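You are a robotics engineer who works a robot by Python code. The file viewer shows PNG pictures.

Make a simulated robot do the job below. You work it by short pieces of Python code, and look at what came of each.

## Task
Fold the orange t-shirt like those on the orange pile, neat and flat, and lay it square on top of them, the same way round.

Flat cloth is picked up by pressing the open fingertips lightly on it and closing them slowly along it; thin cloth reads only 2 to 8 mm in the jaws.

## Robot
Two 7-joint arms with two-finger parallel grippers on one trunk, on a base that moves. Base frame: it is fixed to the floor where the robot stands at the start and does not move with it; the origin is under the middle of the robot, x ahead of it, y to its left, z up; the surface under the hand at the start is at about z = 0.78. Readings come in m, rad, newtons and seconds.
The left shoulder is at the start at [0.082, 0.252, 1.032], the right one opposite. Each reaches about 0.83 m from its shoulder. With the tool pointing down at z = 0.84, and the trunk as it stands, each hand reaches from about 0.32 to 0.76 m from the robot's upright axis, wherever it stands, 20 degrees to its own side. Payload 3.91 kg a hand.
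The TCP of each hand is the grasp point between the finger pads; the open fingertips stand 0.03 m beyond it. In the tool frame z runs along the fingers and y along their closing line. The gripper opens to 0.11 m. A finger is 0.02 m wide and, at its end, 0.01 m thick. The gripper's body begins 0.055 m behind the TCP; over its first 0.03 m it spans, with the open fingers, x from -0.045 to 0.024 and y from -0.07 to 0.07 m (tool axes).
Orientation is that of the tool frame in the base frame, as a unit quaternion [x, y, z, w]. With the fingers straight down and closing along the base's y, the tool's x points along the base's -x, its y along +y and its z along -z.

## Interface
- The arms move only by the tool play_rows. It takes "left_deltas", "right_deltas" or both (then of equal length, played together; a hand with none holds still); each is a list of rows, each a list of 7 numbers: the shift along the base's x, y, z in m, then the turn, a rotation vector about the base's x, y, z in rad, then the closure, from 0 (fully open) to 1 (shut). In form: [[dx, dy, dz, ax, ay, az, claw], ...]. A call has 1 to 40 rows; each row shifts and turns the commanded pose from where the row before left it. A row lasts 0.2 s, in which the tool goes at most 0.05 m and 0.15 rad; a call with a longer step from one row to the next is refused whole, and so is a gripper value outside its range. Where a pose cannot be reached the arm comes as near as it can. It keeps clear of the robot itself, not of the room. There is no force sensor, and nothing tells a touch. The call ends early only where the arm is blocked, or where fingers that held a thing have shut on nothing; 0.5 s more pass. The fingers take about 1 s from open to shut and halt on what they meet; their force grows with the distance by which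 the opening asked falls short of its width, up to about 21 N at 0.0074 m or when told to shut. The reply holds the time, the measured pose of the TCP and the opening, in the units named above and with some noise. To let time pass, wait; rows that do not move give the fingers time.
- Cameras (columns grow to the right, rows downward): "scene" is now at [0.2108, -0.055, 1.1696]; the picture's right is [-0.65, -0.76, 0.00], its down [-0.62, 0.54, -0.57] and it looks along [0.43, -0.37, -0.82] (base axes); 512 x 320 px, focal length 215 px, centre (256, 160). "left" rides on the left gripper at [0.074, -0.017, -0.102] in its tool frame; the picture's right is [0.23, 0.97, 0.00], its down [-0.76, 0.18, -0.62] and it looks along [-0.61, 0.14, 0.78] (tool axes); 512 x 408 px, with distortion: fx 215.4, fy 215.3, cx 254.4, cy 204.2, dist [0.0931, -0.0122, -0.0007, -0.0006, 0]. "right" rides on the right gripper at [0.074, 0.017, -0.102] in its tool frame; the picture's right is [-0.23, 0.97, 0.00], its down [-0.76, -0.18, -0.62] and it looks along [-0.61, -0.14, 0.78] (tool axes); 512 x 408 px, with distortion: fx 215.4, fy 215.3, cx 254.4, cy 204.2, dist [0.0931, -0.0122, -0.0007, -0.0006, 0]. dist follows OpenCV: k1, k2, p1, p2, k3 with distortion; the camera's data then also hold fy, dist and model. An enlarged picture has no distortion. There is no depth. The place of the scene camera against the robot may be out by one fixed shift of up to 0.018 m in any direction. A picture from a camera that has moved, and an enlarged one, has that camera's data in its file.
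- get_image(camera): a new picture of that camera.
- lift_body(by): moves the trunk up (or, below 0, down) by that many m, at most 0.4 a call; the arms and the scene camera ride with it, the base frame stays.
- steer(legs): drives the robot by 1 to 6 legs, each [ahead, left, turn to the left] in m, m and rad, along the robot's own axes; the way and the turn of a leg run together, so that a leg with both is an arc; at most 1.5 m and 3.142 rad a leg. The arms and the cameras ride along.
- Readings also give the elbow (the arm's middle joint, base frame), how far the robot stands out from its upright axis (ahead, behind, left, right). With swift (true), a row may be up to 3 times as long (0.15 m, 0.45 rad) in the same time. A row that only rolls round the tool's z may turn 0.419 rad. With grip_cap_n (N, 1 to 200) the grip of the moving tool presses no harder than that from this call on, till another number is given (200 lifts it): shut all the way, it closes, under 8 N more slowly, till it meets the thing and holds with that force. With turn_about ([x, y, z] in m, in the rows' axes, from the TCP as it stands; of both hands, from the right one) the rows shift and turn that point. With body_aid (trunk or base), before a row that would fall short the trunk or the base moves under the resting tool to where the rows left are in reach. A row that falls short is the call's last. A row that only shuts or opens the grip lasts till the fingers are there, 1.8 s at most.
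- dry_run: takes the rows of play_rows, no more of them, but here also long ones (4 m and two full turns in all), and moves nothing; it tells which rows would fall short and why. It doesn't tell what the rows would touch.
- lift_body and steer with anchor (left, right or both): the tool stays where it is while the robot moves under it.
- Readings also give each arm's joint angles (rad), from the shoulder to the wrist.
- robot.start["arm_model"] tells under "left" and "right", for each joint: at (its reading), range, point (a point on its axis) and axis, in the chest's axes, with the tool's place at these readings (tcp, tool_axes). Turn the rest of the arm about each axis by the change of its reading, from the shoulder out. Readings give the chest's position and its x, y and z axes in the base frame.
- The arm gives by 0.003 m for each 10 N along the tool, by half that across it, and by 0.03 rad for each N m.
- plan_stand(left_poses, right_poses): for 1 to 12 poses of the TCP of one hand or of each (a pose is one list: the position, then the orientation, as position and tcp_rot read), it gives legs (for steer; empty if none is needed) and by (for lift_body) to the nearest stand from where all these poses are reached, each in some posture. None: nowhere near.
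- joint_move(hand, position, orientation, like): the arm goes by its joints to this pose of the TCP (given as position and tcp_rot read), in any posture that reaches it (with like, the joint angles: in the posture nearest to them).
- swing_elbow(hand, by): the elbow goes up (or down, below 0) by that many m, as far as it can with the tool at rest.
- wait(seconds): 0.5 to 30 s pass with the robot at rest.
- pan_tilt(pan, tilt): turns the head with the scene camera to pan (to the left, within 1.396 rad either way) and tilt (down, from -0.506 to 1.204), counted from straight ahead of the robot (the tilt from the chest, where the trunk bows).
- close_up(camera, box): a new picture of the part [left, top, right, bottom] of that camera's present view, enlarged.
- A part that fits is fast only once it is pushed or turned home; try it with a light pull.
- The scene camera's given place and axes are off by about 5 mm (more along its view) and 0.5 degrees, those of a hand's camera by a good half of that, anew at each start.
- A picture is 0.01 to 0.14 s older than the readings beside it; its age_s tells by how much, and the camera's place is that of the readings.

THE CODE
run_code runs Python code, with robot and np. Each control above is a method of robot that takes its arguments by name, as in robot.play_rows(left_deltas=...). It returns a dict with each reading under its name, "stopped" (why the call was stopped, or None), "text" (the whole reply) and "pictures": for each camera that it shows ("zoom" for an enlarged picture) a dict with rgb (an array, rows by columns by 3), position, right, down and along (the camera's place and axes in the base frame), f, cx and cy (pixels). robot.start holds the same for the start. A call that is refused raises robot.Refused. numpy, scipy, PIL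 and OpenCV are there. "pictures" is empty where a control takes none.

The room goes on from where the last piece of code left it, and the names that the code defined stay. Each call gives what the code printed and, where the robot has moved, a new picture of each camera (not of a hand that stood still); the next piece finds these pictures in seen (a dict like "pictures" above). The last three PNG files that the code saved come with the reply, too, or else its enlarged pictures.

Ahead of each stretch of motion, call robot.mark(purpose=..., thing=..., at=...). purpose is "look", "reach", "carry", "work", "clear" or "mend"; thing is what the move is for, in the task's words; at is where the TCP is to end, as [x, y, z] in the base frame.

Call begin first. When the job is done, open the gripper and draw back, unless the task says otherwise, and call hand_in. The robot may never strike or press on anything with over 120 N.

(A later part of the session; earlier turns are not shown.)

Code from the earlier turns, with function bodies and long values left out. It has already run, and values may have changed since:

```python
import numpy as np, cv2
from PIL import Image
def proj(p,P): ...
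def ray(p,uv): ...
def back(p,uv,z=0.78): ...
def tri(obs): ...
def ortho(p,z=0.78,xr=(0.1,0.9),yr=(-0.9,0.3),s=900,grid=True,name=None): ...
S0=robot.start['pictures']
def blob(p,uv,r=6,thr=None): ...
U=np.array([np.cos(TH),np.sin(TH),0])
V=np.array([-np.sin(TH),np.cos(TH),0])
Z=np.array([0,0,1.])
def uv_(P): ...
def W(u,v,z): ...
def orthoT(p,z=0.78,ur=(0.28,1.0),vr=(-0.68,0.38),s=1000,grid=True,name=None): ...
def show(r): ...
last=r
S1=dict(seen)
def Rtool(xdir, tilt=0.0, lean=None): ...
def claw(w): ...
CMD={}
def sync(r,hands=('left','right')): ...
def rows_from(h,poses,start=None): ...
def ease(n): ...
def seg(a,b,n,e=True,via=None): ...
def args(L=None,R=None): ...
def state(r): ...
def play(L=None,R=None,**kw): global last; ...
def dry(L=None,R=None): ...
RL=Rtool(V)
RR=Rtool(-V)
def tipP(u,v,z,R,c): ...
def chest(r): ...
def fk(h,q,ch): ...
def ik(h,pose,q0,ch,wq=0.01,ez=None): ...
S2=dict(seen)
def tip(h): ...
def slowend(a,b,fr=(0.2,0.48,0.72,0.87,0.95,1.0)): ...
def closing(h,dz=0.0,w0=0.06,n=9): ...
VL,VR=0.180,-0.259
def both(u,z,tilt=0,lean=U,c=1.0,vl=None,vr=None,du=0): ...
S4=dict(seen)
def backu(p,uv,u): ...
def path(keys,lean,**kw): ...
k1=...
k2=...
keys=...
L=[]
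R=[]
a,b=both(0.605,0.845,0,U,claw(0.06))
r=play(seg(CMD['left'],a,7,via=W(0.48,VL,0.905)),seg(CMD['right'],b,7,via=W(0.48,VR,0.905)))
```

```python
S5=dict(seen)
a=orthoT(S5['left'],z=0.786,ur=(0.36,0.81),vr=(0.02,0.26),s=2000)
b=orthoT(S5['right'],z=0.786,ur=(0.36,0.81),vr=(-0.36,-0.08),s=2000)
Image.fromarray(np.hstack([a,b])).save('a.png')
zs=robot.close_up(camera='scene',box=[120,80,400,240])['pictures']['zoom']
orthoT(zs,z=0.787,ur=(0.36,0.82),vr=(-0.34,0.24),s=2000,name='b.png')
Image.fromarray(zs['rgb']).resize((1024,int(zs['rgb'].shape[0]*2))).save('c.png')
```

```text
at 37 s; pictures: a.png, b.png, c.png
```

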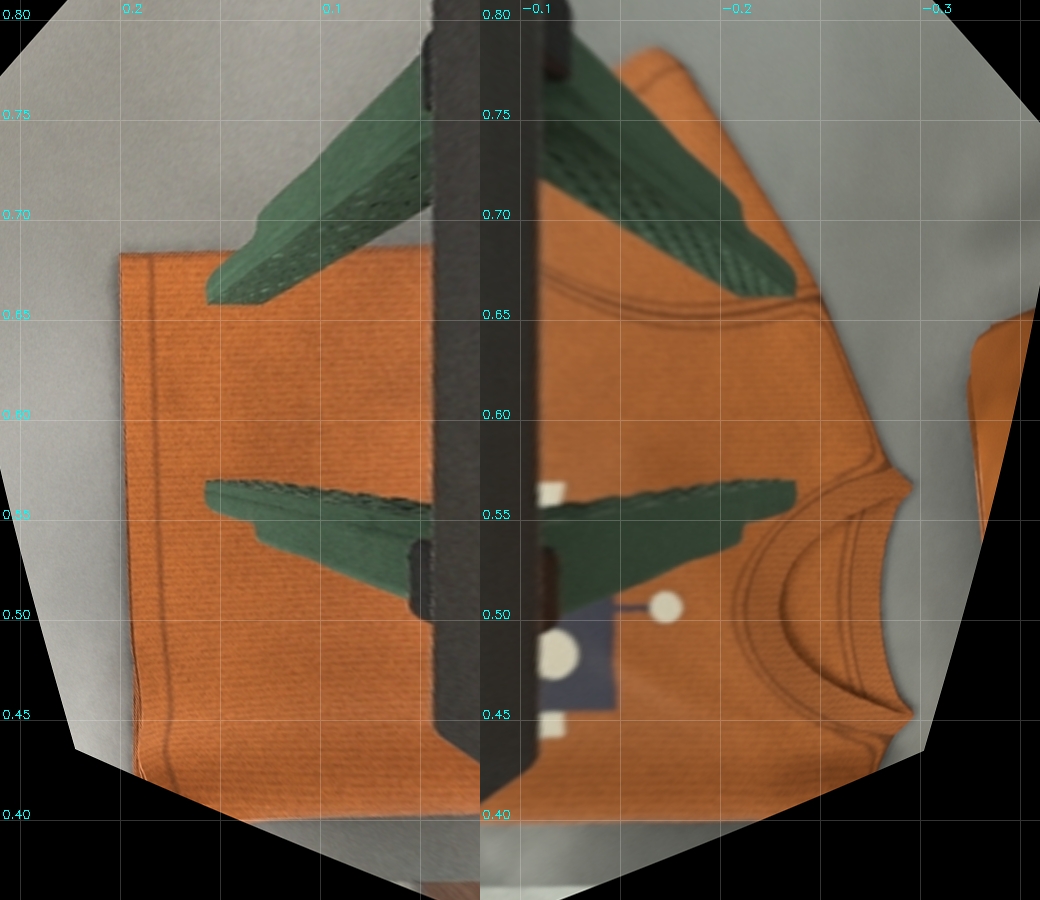

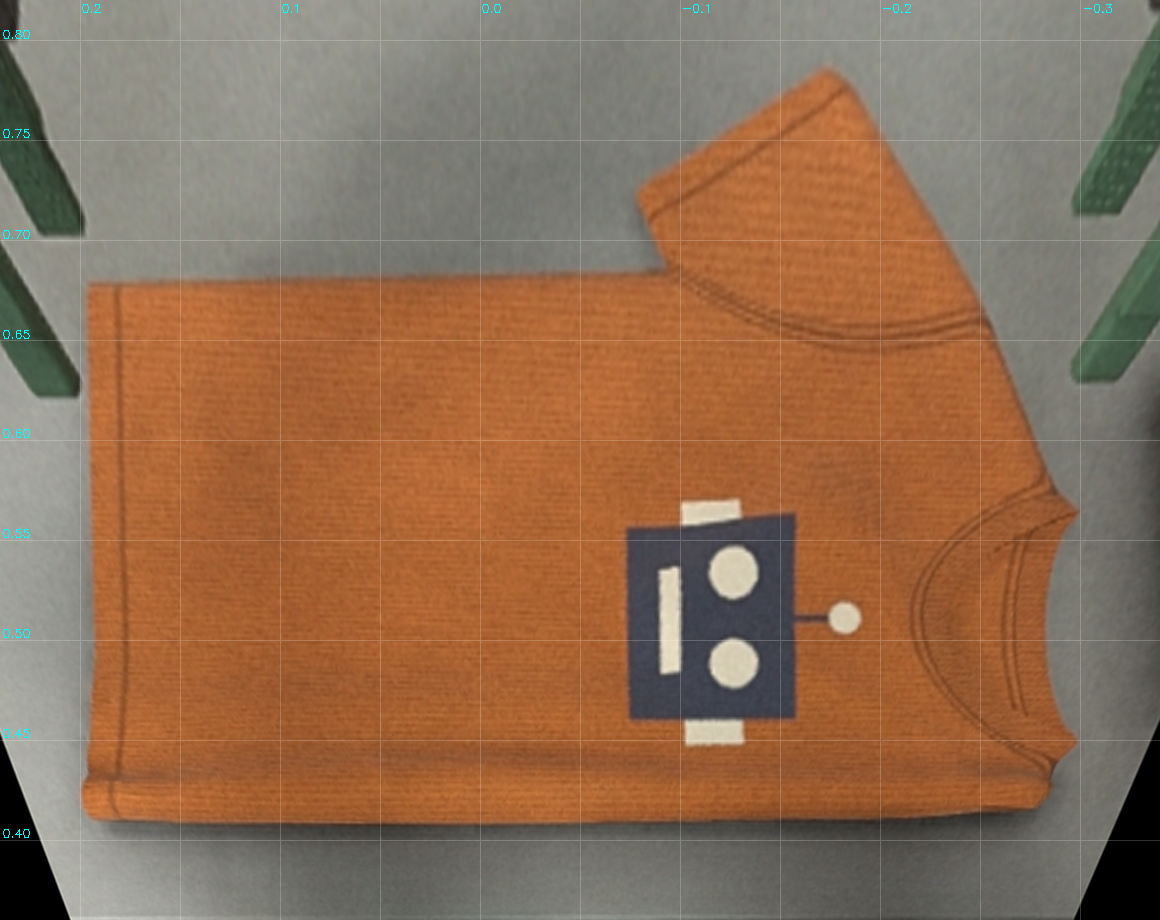

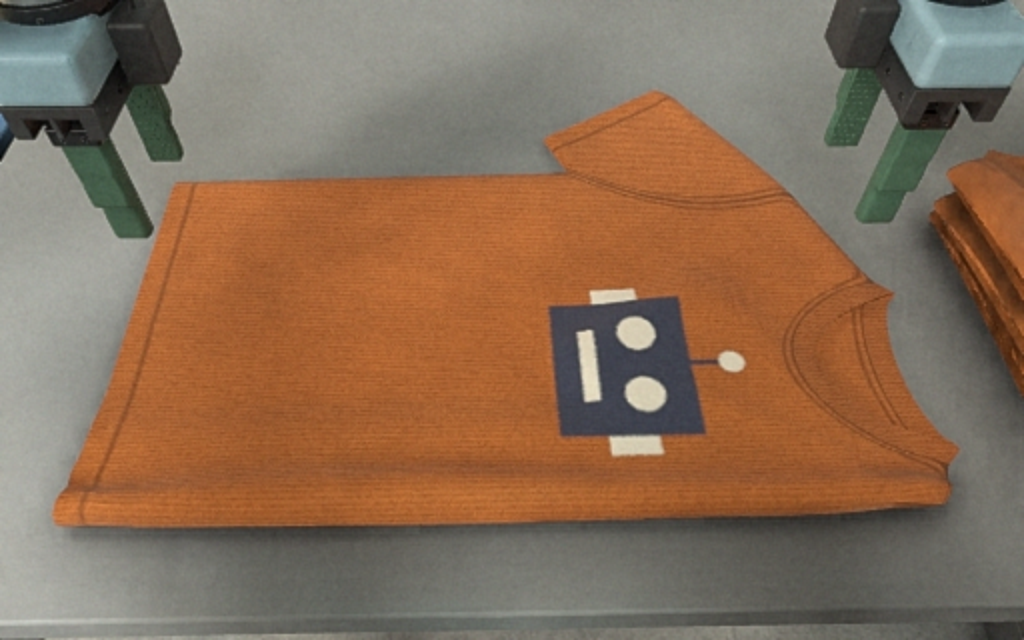

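```python
VL,VR=0.182,-0.254
gl=tipP(0.600,VL,0.7815,RL,claw(0.06));gr=tipP(0.6035,VR,0.779,RR,claw(0.06))
robot.mark(purpose='reach',thing='orange t-shirt, far fold line',at=gl[0].tolist())
r=play(slowend(CMD['left'],gl),slowend(CMD['right'],gr))
e=[(np.array(r[h+'_position'])-CMD[h][0])[2] for h in('left','right')];print(e)
if min(e)>0.0008 and max(e)<0.005:
    robot.mark(purpose='work',thing='orange t-shirt, pinch the far fold line',at=gl[0].tolist())
    r=play(closing('left',e[0]-0.0025,n=7),closing('right',e[1]-0.0025,n=7))
    robot.close_up(camera='left',box=[220,125,305,193]);
    zs=robot.close_up(camera='scene',box=[120,80,400,240])['pictures']['zoom']
    orthoT(zs,z=0.787,ur=(0.36,0.82),vr=(-0.34,0.24),s=2000,name='b.png')
```

```text
left uvz [0.5998 0.1813 0.8143] tip [0.5997 0.1812 0.7843] err [-0.2 -0.7  2.8] rot err 0.002 w 0.06 elbow [0.366 0.383 1.021] q [2.112, 0.593, -1.592, 1.415, 1.539, -1.515, -0.768]
right uvz [ 0.6035 -0.2545  0.8109] tip [ 0.6035 -0.2546  0.7809] err [-0.  -0.5  1.9] rot err 0.003 w 0.0599 elbow [ 0.374 -0.457  1.031] q [2.152, 0.637, -1.665, 1.44, 1.576, -1.471, -0.749]
t 38.3 stopped None chest [0.0464, -0.0567, 1.0471] out [0.66, 0.32, 0.48, 0.5]
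[np.float64(0.0028000000000000247), np.float64(0.0018999999999999018)]
left uvz [0.599  0.1811 0.8143] tip [0.599  0.1811 0.7843] err [-1.  -0.9  2.5] rot err 0.004 w 0.0049 elbow [0.366 0.383 1.023] q [2.136, 0.595, -1.613, 1.422, 1.559, -1.508, -0.763]
right uvz [ 0.6032 -0.2542  0.8107] tip [ 0.6032 -0.2543  0.7807] err [-0.3 -0.2  2.3] rot err 0.004 w 0.005 elbow [ 0.374 -0.457  1.034] q [2.182, 0.639, -1.698, 1.447, 1.6, -1.457, -0.752]
t 46.3 stopped None chest [0.0471, -0.0568, 1.0435] out [0.66, 0.32, 0.48, 0.5]
at 46 s; pictures: scene, right, left, b.png
```

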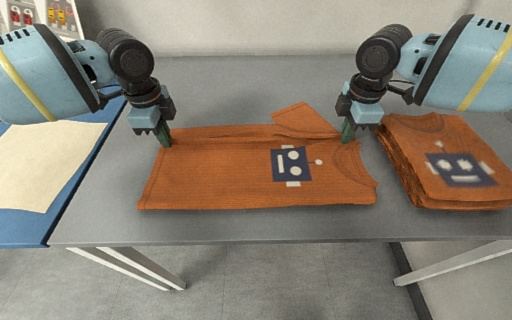

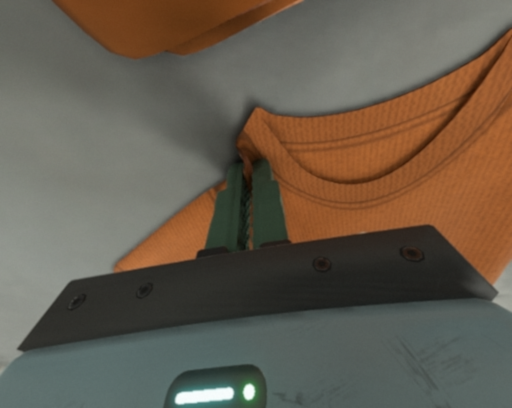

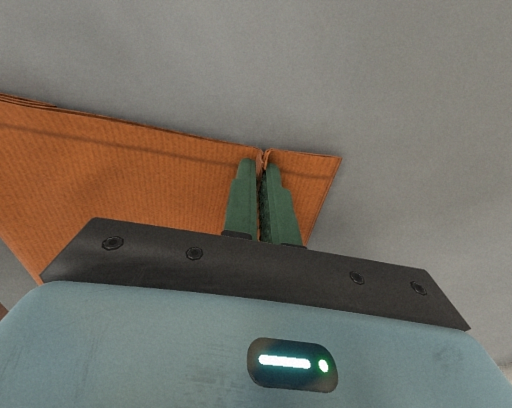

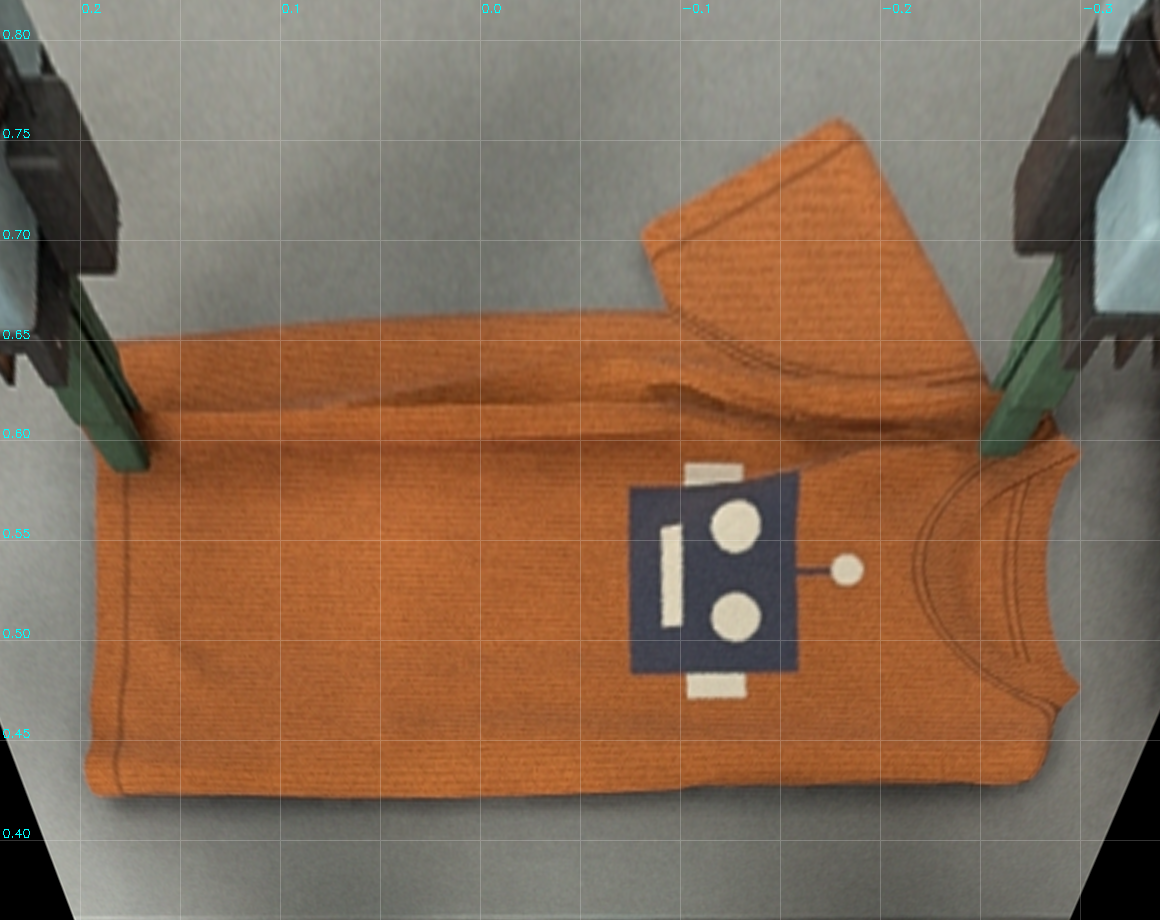

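```python
robot.close_up(camera='left',box=[220,125,305,193]);
robot.close_up(camera='right',box=[200,95,310,185]);
def backv(p,uv,v):
    dd=ray(p,uv);t=(v-p['position']@V)/(dd@V);return uv_(p['position']+dd*t[:,None])
print(backv(S4['right'],[(307,240),(303,160)],-0.18))
keys=[(0.56,0.85,0),(0.43,0.955,10),(0.5,0.875,20),(0.58,0.793,25),(0.59,0.81,20)]
L,R=path(keys,-U);dry(L,R);
```

```text
[[ 0.64104878 -0.18        0.99910188]
 [ 0.65715184 -0.18        0.85506179]]
every row is in reach
at 46 s; pictures: scene, 060_zoom.png, 061_zoom.png
```

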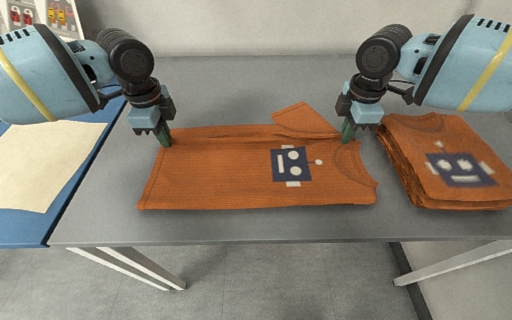

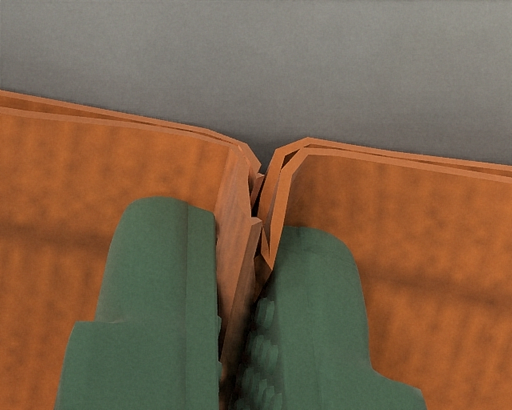

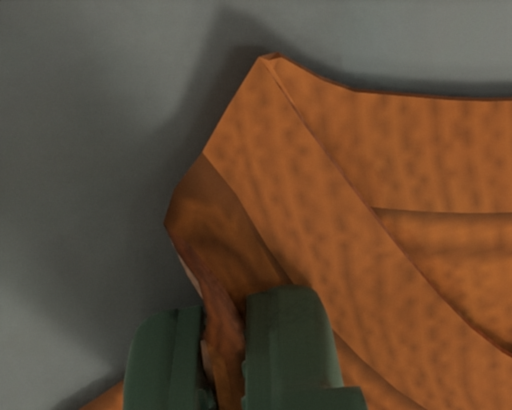

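```python
VL,VR=0.183,-0.255
a,b=both(0.414,0.965,10,-U,du=-0.002)
b=(b[0]-0.002*Z,b[1],b[2])
robot.mark(purpose='work',thing='orange t-shirt, fold the far side under',at=a[0].tolist())
L=seg(CMD['left'],a,13,via=W(0.56,VL,0.96));R=seg(CMD['right'],b,13,via=W(0.563,VR,0.958))
r=dry(L,R)
if 'every row' in r['text']:
    r=play(L,R)
    robot.close_up(camera='left',box=[185,65,345,230]);
    robot.close_up(camera='right',box=[160,60,330,245]);
```

```text
every row is in reach
left uvz [0.4164 0.1824 0.9942] tip [0.4113 0.1825 0.9646] err [-0.8 -0.6 -0.3] rot err 0.005 w 0.0048 elbow [0.305 0.447 1.114] q [2.496, 0.834, -1.508, 1.981, 2.065, -1.827, -0.365]
right uvz [ 0.4218 -0.2552  0.993 ] tip [ 0.4165 -0.2552  0.9635] err [ 0.6 -0.2  0.5] rot err 0.003 w 0.0047 elbow [ 0.313 -0.52   1.111] q [2.494, 0.874, -1.508, 1.991, 2.066, -1.833, -0.356]
t 49.5 stopped None chest [0.0478, -0.0571, 1.0434] out [0.5, 0.32, 0.54, 0.56]
at 50 s; pictures: scene, right, left, 066_zoom.png, 067_zoom.png
```

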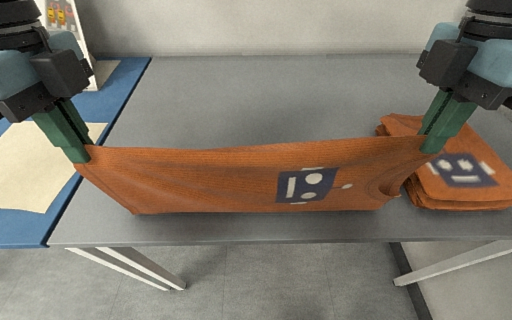

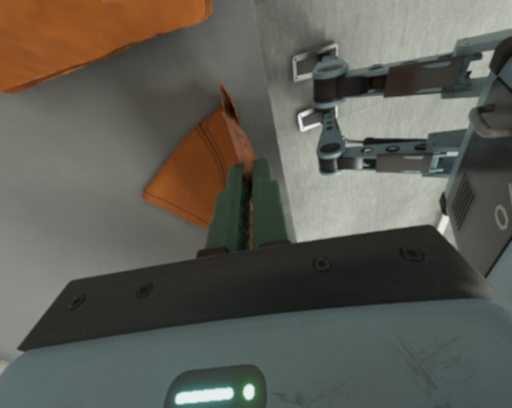

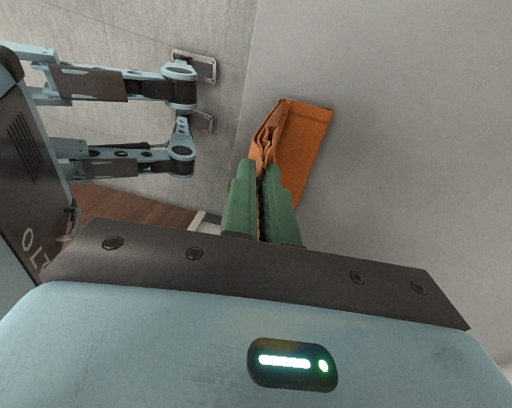

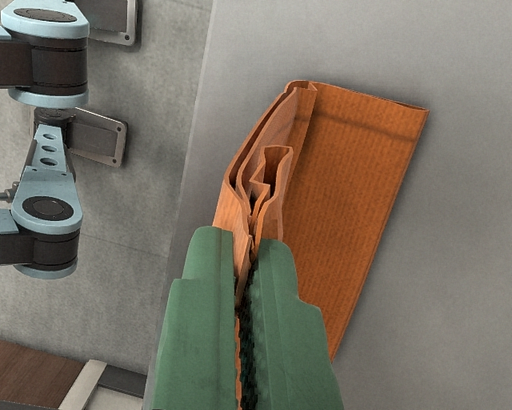

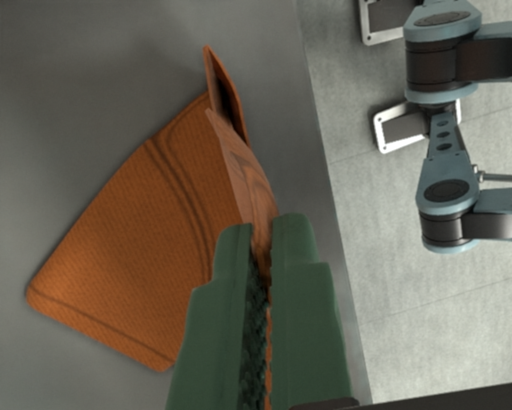

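```python
S6=dict(seen)
a=orthoT(S6['left'],z=0.784,ur=(0.34,0.64),vr=(0.0,0.26),s=2000)
b=orthoT(S6['right'],z=0.784,ur=(0.34,0.64),vr=(-0.33,-0.05),s=2000)
Image.fromarray(np.hstack([a,b])).save('a.png')
zs=robot.close_up(camera='scene',box=[60,110,450,240])['pictures']['zoom']
Image.fromarray(zs['rgb']).resize((1024,int(zs['rgb'].shape[0]*2))).save('c.png')
print(uv_(back(S6['scene'],[(133,214),(250,212),(381,209)],0.787)))
```

```text
[[ 0.41387308  0.19763614  0.787     ]
 [ 0.41481282 -0.02686245  0.787     ]
 [ 0.41746876 -0.28213708  0.787     ]]
at 51 s; pictures: a.png, c.png
```

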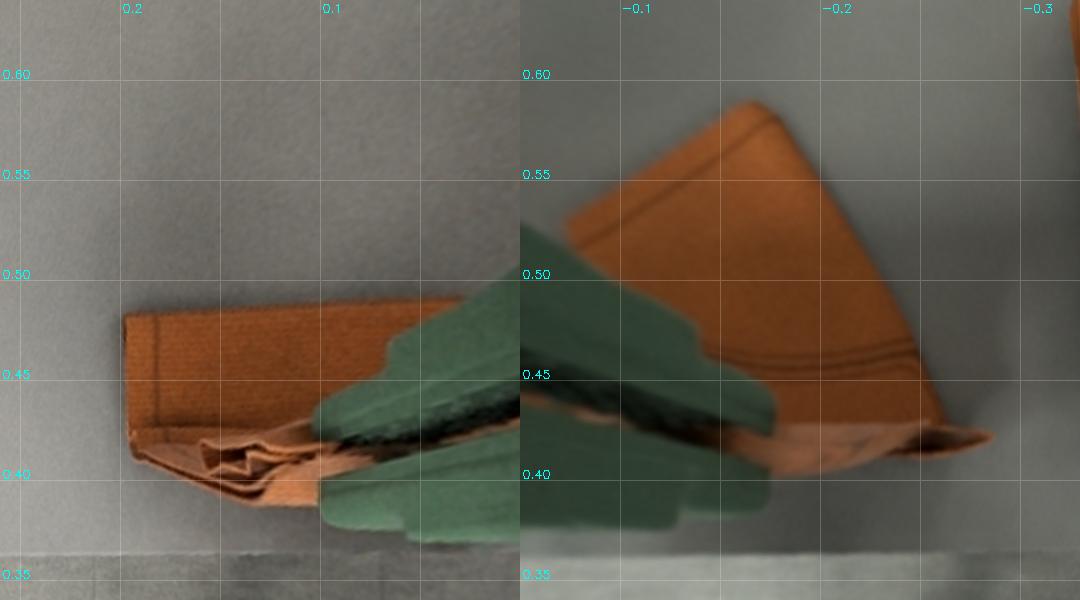

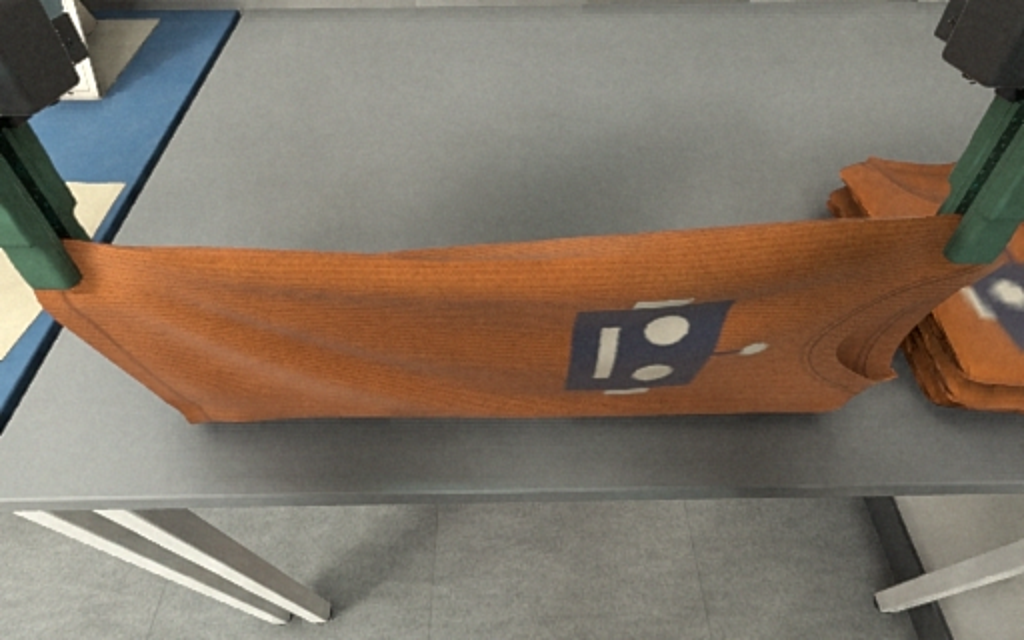

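```python
VL,VR=0.1845,-0.2565
def path2(keys):
    L,R=path(keys,-U,du=-0.002);R=[(p-0.002*Z,Q,c) for p,Q,c in R];return L,R
k1=[(0.420,0.960,11),(0.434,0.948,13),(0.453,0.931,15),(0.473,0.911,17),(0.489,0.893,19),(0.498,0.881,20)]
k2=[(0.504,0.872,21),(0.514,0.857,22),(0.528,0.841,23),(0.545,0.826,24),(0.561,0.812,25),(0.574,0.801,25),(0.580,0.795,25)]
L,R=path2(k1+k2);r=dry(L,R)
robot.mark(purpose='work',thing='orange t-shirt, fold the far side under',at=L[-1][0].tolist())
r=play(*path2(k1))
robot.close_up(camera='left',box=[185,65,345,230]);
robot.close_up(camera='right',box=[160,60,330,245]);
```

```text
every row is in reach
left uvz [0.5054 0.1839 0.9087] tip [0.4951 0.1839 0.8805] err [-0.9 -0.6 -0.5] rot err 0.002 w 0.0048 elbow [0.352 0.402 1.067] q [2.288, 0.663, -1.592, 1.562, 1.946, -1.843, -0.644]
right uvz [ 0.5096 -0.2572  0.9073] tip [ 0.4994 -0.257   0.8791] err [-0.7 -0.7  0.1] rot err 0.006 w 0.0047 elbow [ 0.358 -0.478  1.069] q [2.304, 0.712, -1.616, 1.587, 1.957, -1.824, -0.635]
t 52.3 stopped None chest [0.0474, -0.057, 1.0436] out [0.63, 0.32, 0.5, 0.52]
at 52 s; pictures: scene, right, left, 072_zoom.png, 073_zoom.png
```

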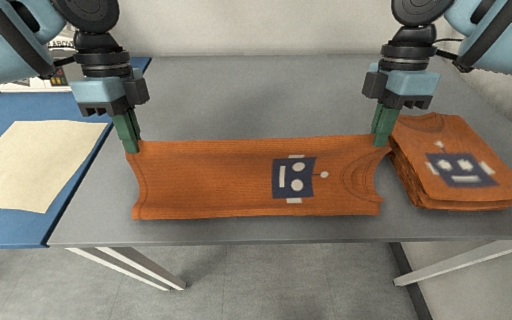

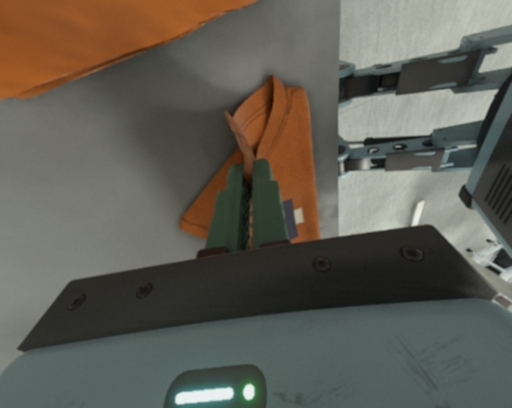

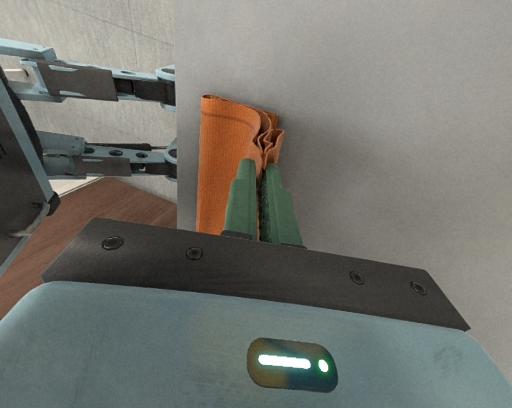

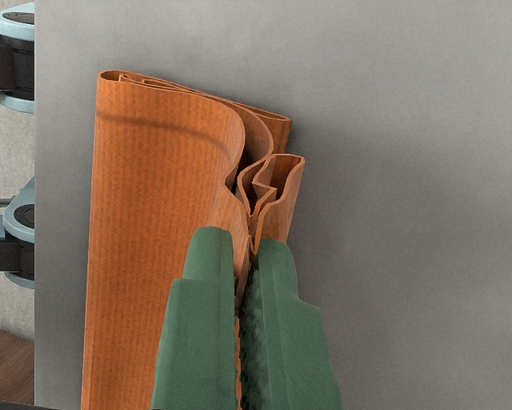

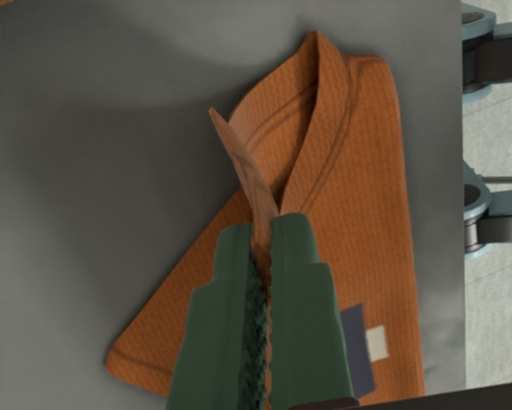

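```python
k2=[(0.501,0.870,22),(0.506,0.853,24),(0.518,0.838,25),(0.536,0.826,26),(0.555,0.814,26),(0.570,0.803,26),(0.578,0.796,26),(0.580,0.794,26)]
L,R=path2(k2);r=dry(L,R)
if 'every row' in r['text']:
    r=play(L,R)
    robot.close_up(camera='left',box=[110,80,330,230]);
    zs=robot.close_up(camera='scene',box=[120,80,400,240])['pictures']['zoom']
    b=orthoT(zs,z=0.79,ur=(0.36,0.68),vr=(-0.34,0.24),s=2000,name='b.png')
    Image.fromarray(robot.close_up(camera='left',box=[130,100,300,200])['pictures']['zoom']['rgb']).save('a.png')
```

```text
every row is in reach
left uvz [0.5908 0.1833 0.8211] tip [0.5776 0.1833 0.7942] err [-0.4 -1.2  0.1] rot err 0.002 w 0.0048 elbow [0.396 0.313 1.023] q [2.124, 0.367, -1.665, 0.92, 1.847, -1.857, -1.014]
right uvz [ 0.595  -0.2565  0.8196] tip [ 0.5818 -0.2564  0.7927] err [-0.1  0.   0.6] rot err 0.004 w 0.0047 elbow [ 0.403 -0.391  1.023] q [2.124, 0.421, -1.667, 0.956, 1.852, -1.847, -1.002]
t 54.4 stopped None chest [0.0472, -0.0566, 1.0477] out [0.74, 0.32, 0.42, 0.43]
at 55 s; pictures: scene, right, left, b.png, a.png
```

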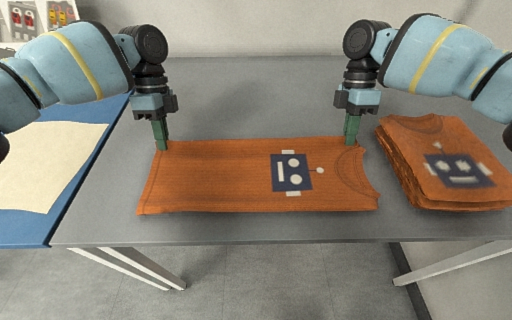

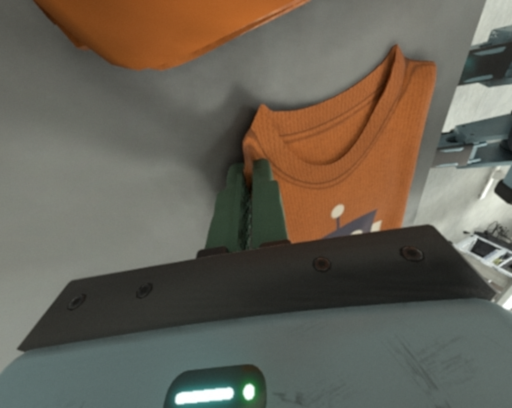

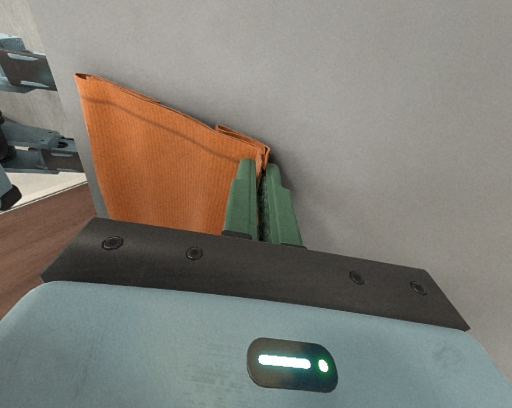

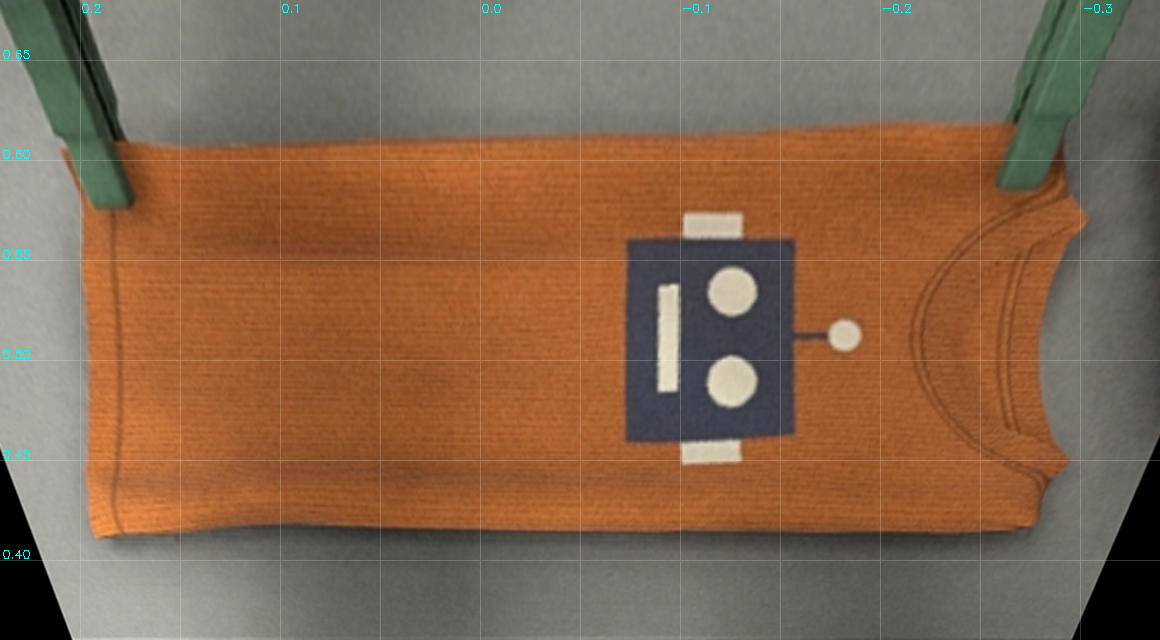

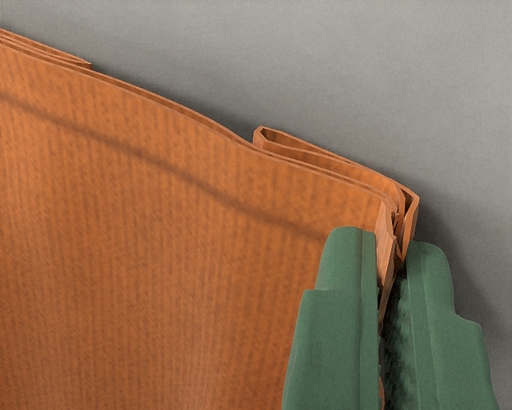

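```python
keys=[(0.580,0.795,26,0.018),(0.582,0.798,25,0.03),(0.585,0.802,23,0.042),(0.588,0.808,20,0.052),(0.590,0.820,16,0.06),(0.589,0.838,11,0.065)]
L=[];R=[]
for u,z,t,w in keys:
    a,b=both(u,z,t,-U,claw(w),du=-0.002);L.append(a);R.append(b)
hl=tipP(0.583,-0.04,0.855,Rtool(U),claw(0.07));hr=tipP(0.435,-0.04,0.855,Rtool(-U),claw(0.07))
L2=seg(L[-1],hl,14,via=W(0.59,0.12,0.92));R2=seg(R[-1],hr,14,via=W(0.48,-0.24,0.92))
r=dry(L+L2,R+R2)
if 'every row' in r['text']:
    robot.mark(purpose='clear',thing='orange t-shirt, far fold',at=L[-1][0].tolist())
    play(L,R)
    S7=last['pictures']
    robot.mark(purpose='reach',thing='orange t-shirt, middle of the strip',at=hl[0].tolist())
    play(L2,R2)
```

```text
every row is in reach
left uvz [0.5913 0.1834 0.8673] tip [0.5856 0.1834 0.8378] err [-1.5 -1.1 -0.1] rot err 0.003 w 0.0648 elbow [0.376 0.362 1.052] q [2.215, 0.529, -1.613, 1.264, 1.747, -1.714, -0.841]
right uvz [ 0.5962 -0.2562  0.8677] tip [ 0.5906 -0.2563  0.8382] err [-0.5  0.3  0.3] rot err 0.006 w 0.065 elbow [ 0.383 -0.438  1.053] q [2.22, 0.574, -1.618, 1.288, 1.747, -1.712, -0.834]
t 56.2 stopped None chest [0.0471, -0.0565, 1.0477] out [0.69, 0.32, 0.46, 0.48]
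left uvz [ 0.5821 -0.041   0.8844] tip [ 0.5821 -0.041   0.8544] err [-0.9 -1.  -0.6] rot err 0.003 w 0.0708 elbow [0.411 0.214 1.058] q [2.224, 0.068, -1.552, 1.161, 1.618, -1.618, -2.066]
right uvz [ 0.4351 -0.0398  0.8858] tip [ 0.4351 -0.0399  0.8558] err [0.1 0.2 0.8] rot err 0.004 w 0.068 elbow [ 0.408 -0.346  1.103] q [2.375, 0.279, -1.682, 1.862, 1.754, -1.466, 1.578]
t 59.4 stopped None chest [0.0473, -0.0565, 1.0474] out [0.68, 0.32, 0.32, 0.37]
at 59 s; pictures: scene, right, left
```

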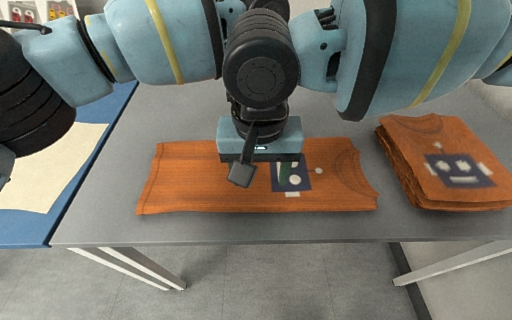

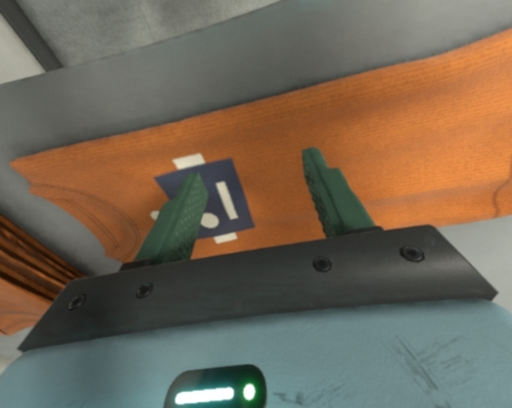

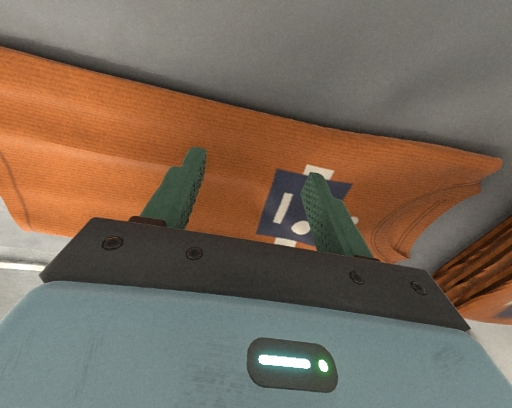

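```python
S8=dict(seen)
a=orthoT(S8['left'],z=0.791,ur=(0.38,0.64),vr=(-0.34,0.24),s=2000)
b=orthoT(S8['right'],z=0.791,ur=(0.38,0.64),vr=(-0.34,0.24),s=2000)
Image.fromarray(np.vstack([a,b])).save('a.png')
orthoT(S7['scene'],z=0.791,ur=(0.38,0.70),vr=(-0.34,0.24),s=2000,name='b.png')
views=[S0['right'],S1['right'],S1['scene'],S2['scene'],S1['left'],S0['scene']]
ims=[orthoT(p,z=0.834,ur=(0.37,0.69),vr=(-0.56,-0.30),s=1600) for p in views]
Image.fromarray(np.vstack([np.hstack(ims[:3]),np.hstack(ims[3:])])).save('c.png')
```

```text
Traceback (most recent call last):
  File "code32", line 6, in <module>
    orthoT(S7['scene'],z=0.791,ur=(0.38,0.70),vr=(-0.34,0.24),s=2000,name='b.png')
           ~~^^^^^^^^^
KeyError: 'scene'
at 59 s; pictures: a.png
```

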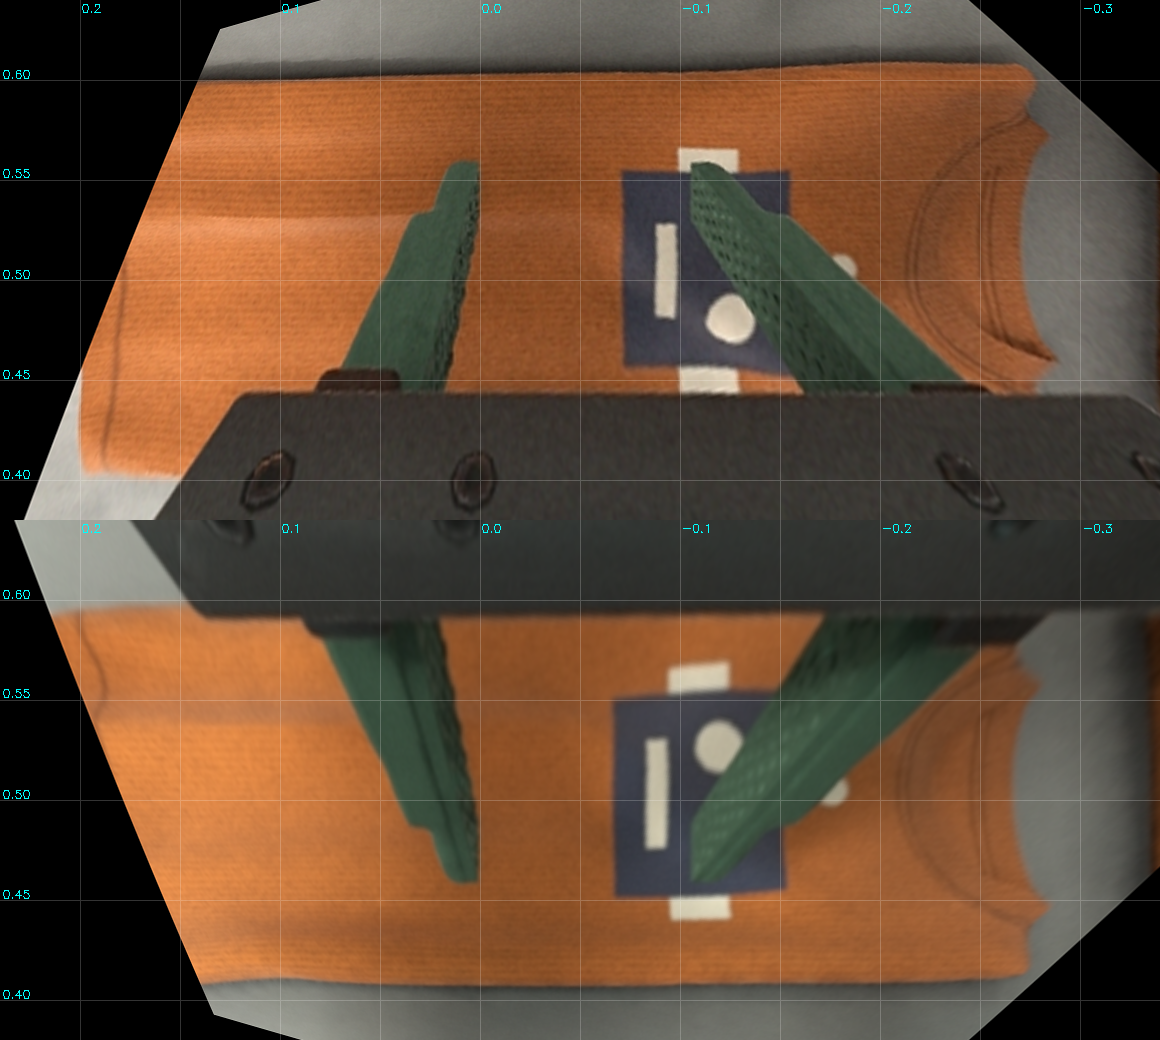

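```python
orthoT(S8['scene'],z=0.791,ur=(0.38,0.70),vr=(-0.34,0.24),s=2000,name='b.png')
views=[S0['right'],S1['right'],S1['scene'],S2['scene'],S1['left'],S0['scene']]
ims=[orthoT(p,z=0.834,ur=(0.37,0.69),vr=(-0.56,-0.30),s=1600) for p in views]
Image.fromarray(np.vstack([np.hstack(ims[:3]),np.hstack(ims[3:])])).save('c.png')
for p in views: print(uv_(p['position']).round(3))
```

```text
[ 0.453 -0.319  1.174]
[ 0.316 -0.492  1.174]
[ 0.212 -0.088  1.17 ]
[ 0.236 -0.036  1.175]
[ 0.359 -0.094  1.171]
[0.217 0.024 1.17 ]
at 59 s; pictures: b.png, c.png
```

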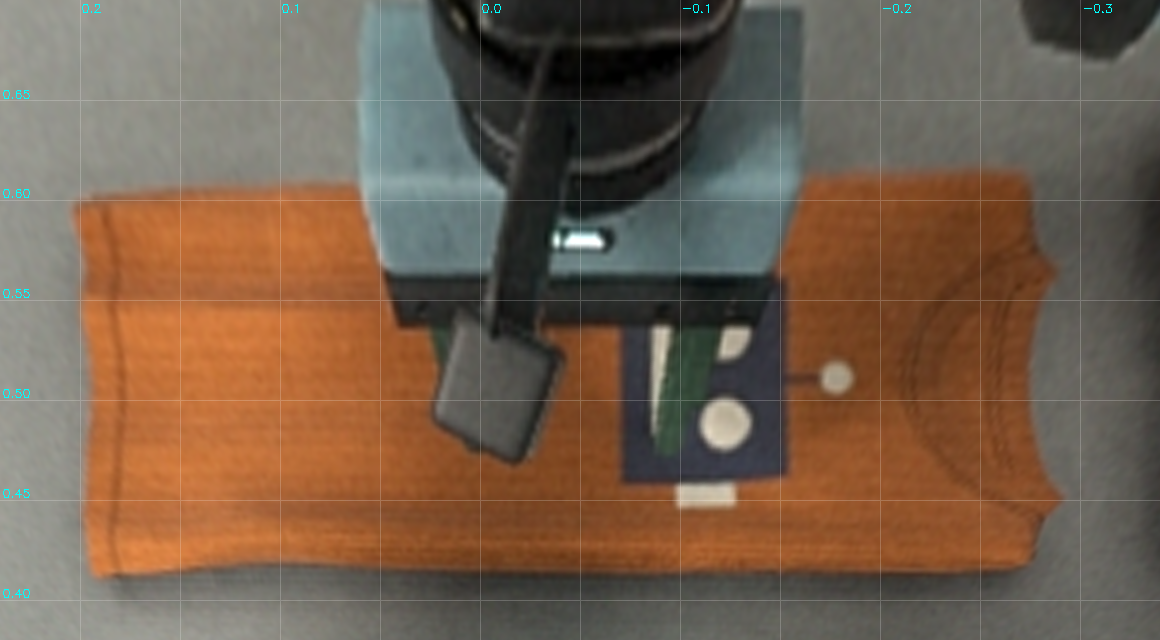

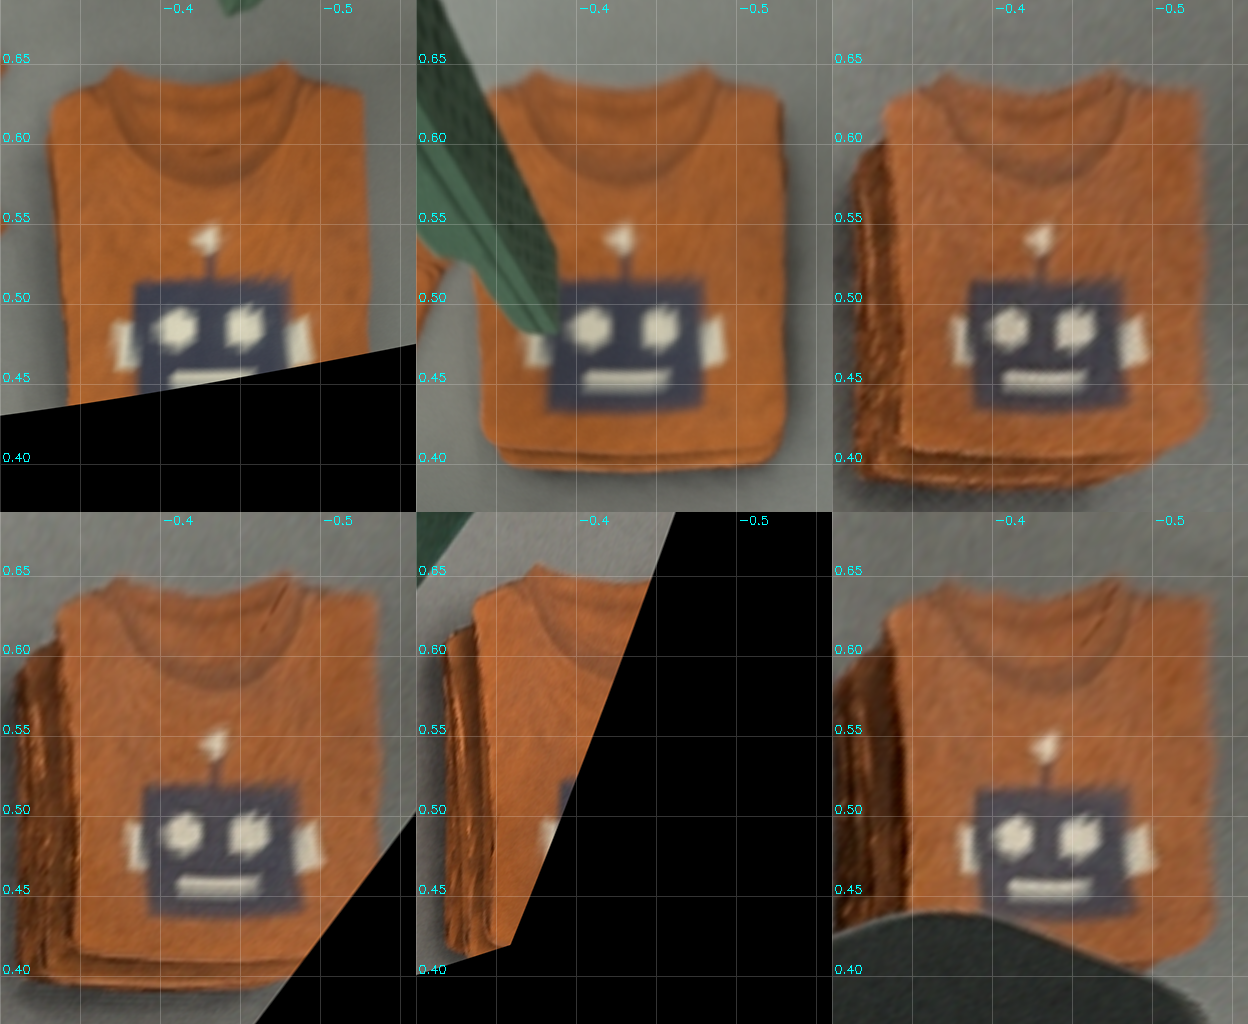

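```python
gl=tipP(0.582,-0.039,0.784,Rtool(U),claw(0.07));gr=tipP(0.430,-0.038,0.781,Rtool(-U),claw(0.07))
robot.mark(purpose='reach',thing='orange t-shirt, middle of the strip',at=gl[0].tolist())
r=play(slowend(CMD['left'],gl),slowend(CMD['right'],gr))
e=[(np.array(r[h+'_position'])-CMD[h][0])[2] for h in('left','right')];print(e)
def closing(h,dz=0.0,w0=0.06,w1=0.014,n=9):
    p,R,c=CMD[h]; p=p+dz*Z
    return [(p,R,claw(w)) for w in np.linspace(w0,w1,n+1)[1:]]+[(p,R,1.0)]
if min(e)>0.0008 and max(e)<0.0055:
    robot.mark(purpose='work',thing='orange t-shirt, pinch the half fold line',at=gl[0].tolist())
    r=play(closing('left',e[0]-0.0027,0.07,0.019,8),closing('right',e[1]-0.0027,0.07,0.019,8))
    robot.close_up(camera='left',box=[205,105,320,197]);
    robot.close_up(camera='right',box=[190,105,305,197]);
```

```text
left uvz [ 0.5811 -0.04    0.8163] tip [ 0.5813 -0.04    0.7863] err [-0.9 -1.   2.3] rot err 0.006 w 0.0696 elbow [0.411 0.217 1.025] q [2.126, 0.073, -1.621, 1.173, 1.557, -1.508, -2.058]
right uvz [ 0.4301 -0.0384  0.8136] tip [ 0.4302 -0.0383  0.7836] err [ 0.1 -0.4  2.6] rot err 0.004 w 0.068 elbow [ 0.414 -0.341  1.068] q [2.271, 0.264, -1.792, 1.878, 1.616, -1.353, 1.614]
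t 61.1 stopped None chest [0.0464, -0.0564, 1.0489] out [0.68, 0.32, 0.32, 0.37]
[np.float64(0.0022999999999999687), np.float64(0.0025999999999999357)]
left uvz [ 0.581  -0.0395  0.8165] tip [ 0.5811 -0.0394  0.7865] err [-1.  -0.5  2.9] rot err 0.005 w 0.0082 elbow [0.411 0.217 1.025] q [2.126, 0.073, -1.62, 1.171, 1.555, -1.511, -2.058]
right uvz [ 0.4295 -0.0376  0.8138] tip [ 0.4297 -0.0376  0.7838] err [-0.5  0.4  2.9] rot err 0.007 w 0.0097 elbow [ 0.414 -0.339  1.068] q [2.271, 0.26, -1.791, 1.88, 1.611, -1.356, 1.623]
t 65.3 stopped None chest [0.0463, -0.0563, 1.0489] out [0.68, 0.32, 0.32, 0.37]
at 65 s; pictures: scene, right, left, 087_zoom.png, 088_zoom.png
```

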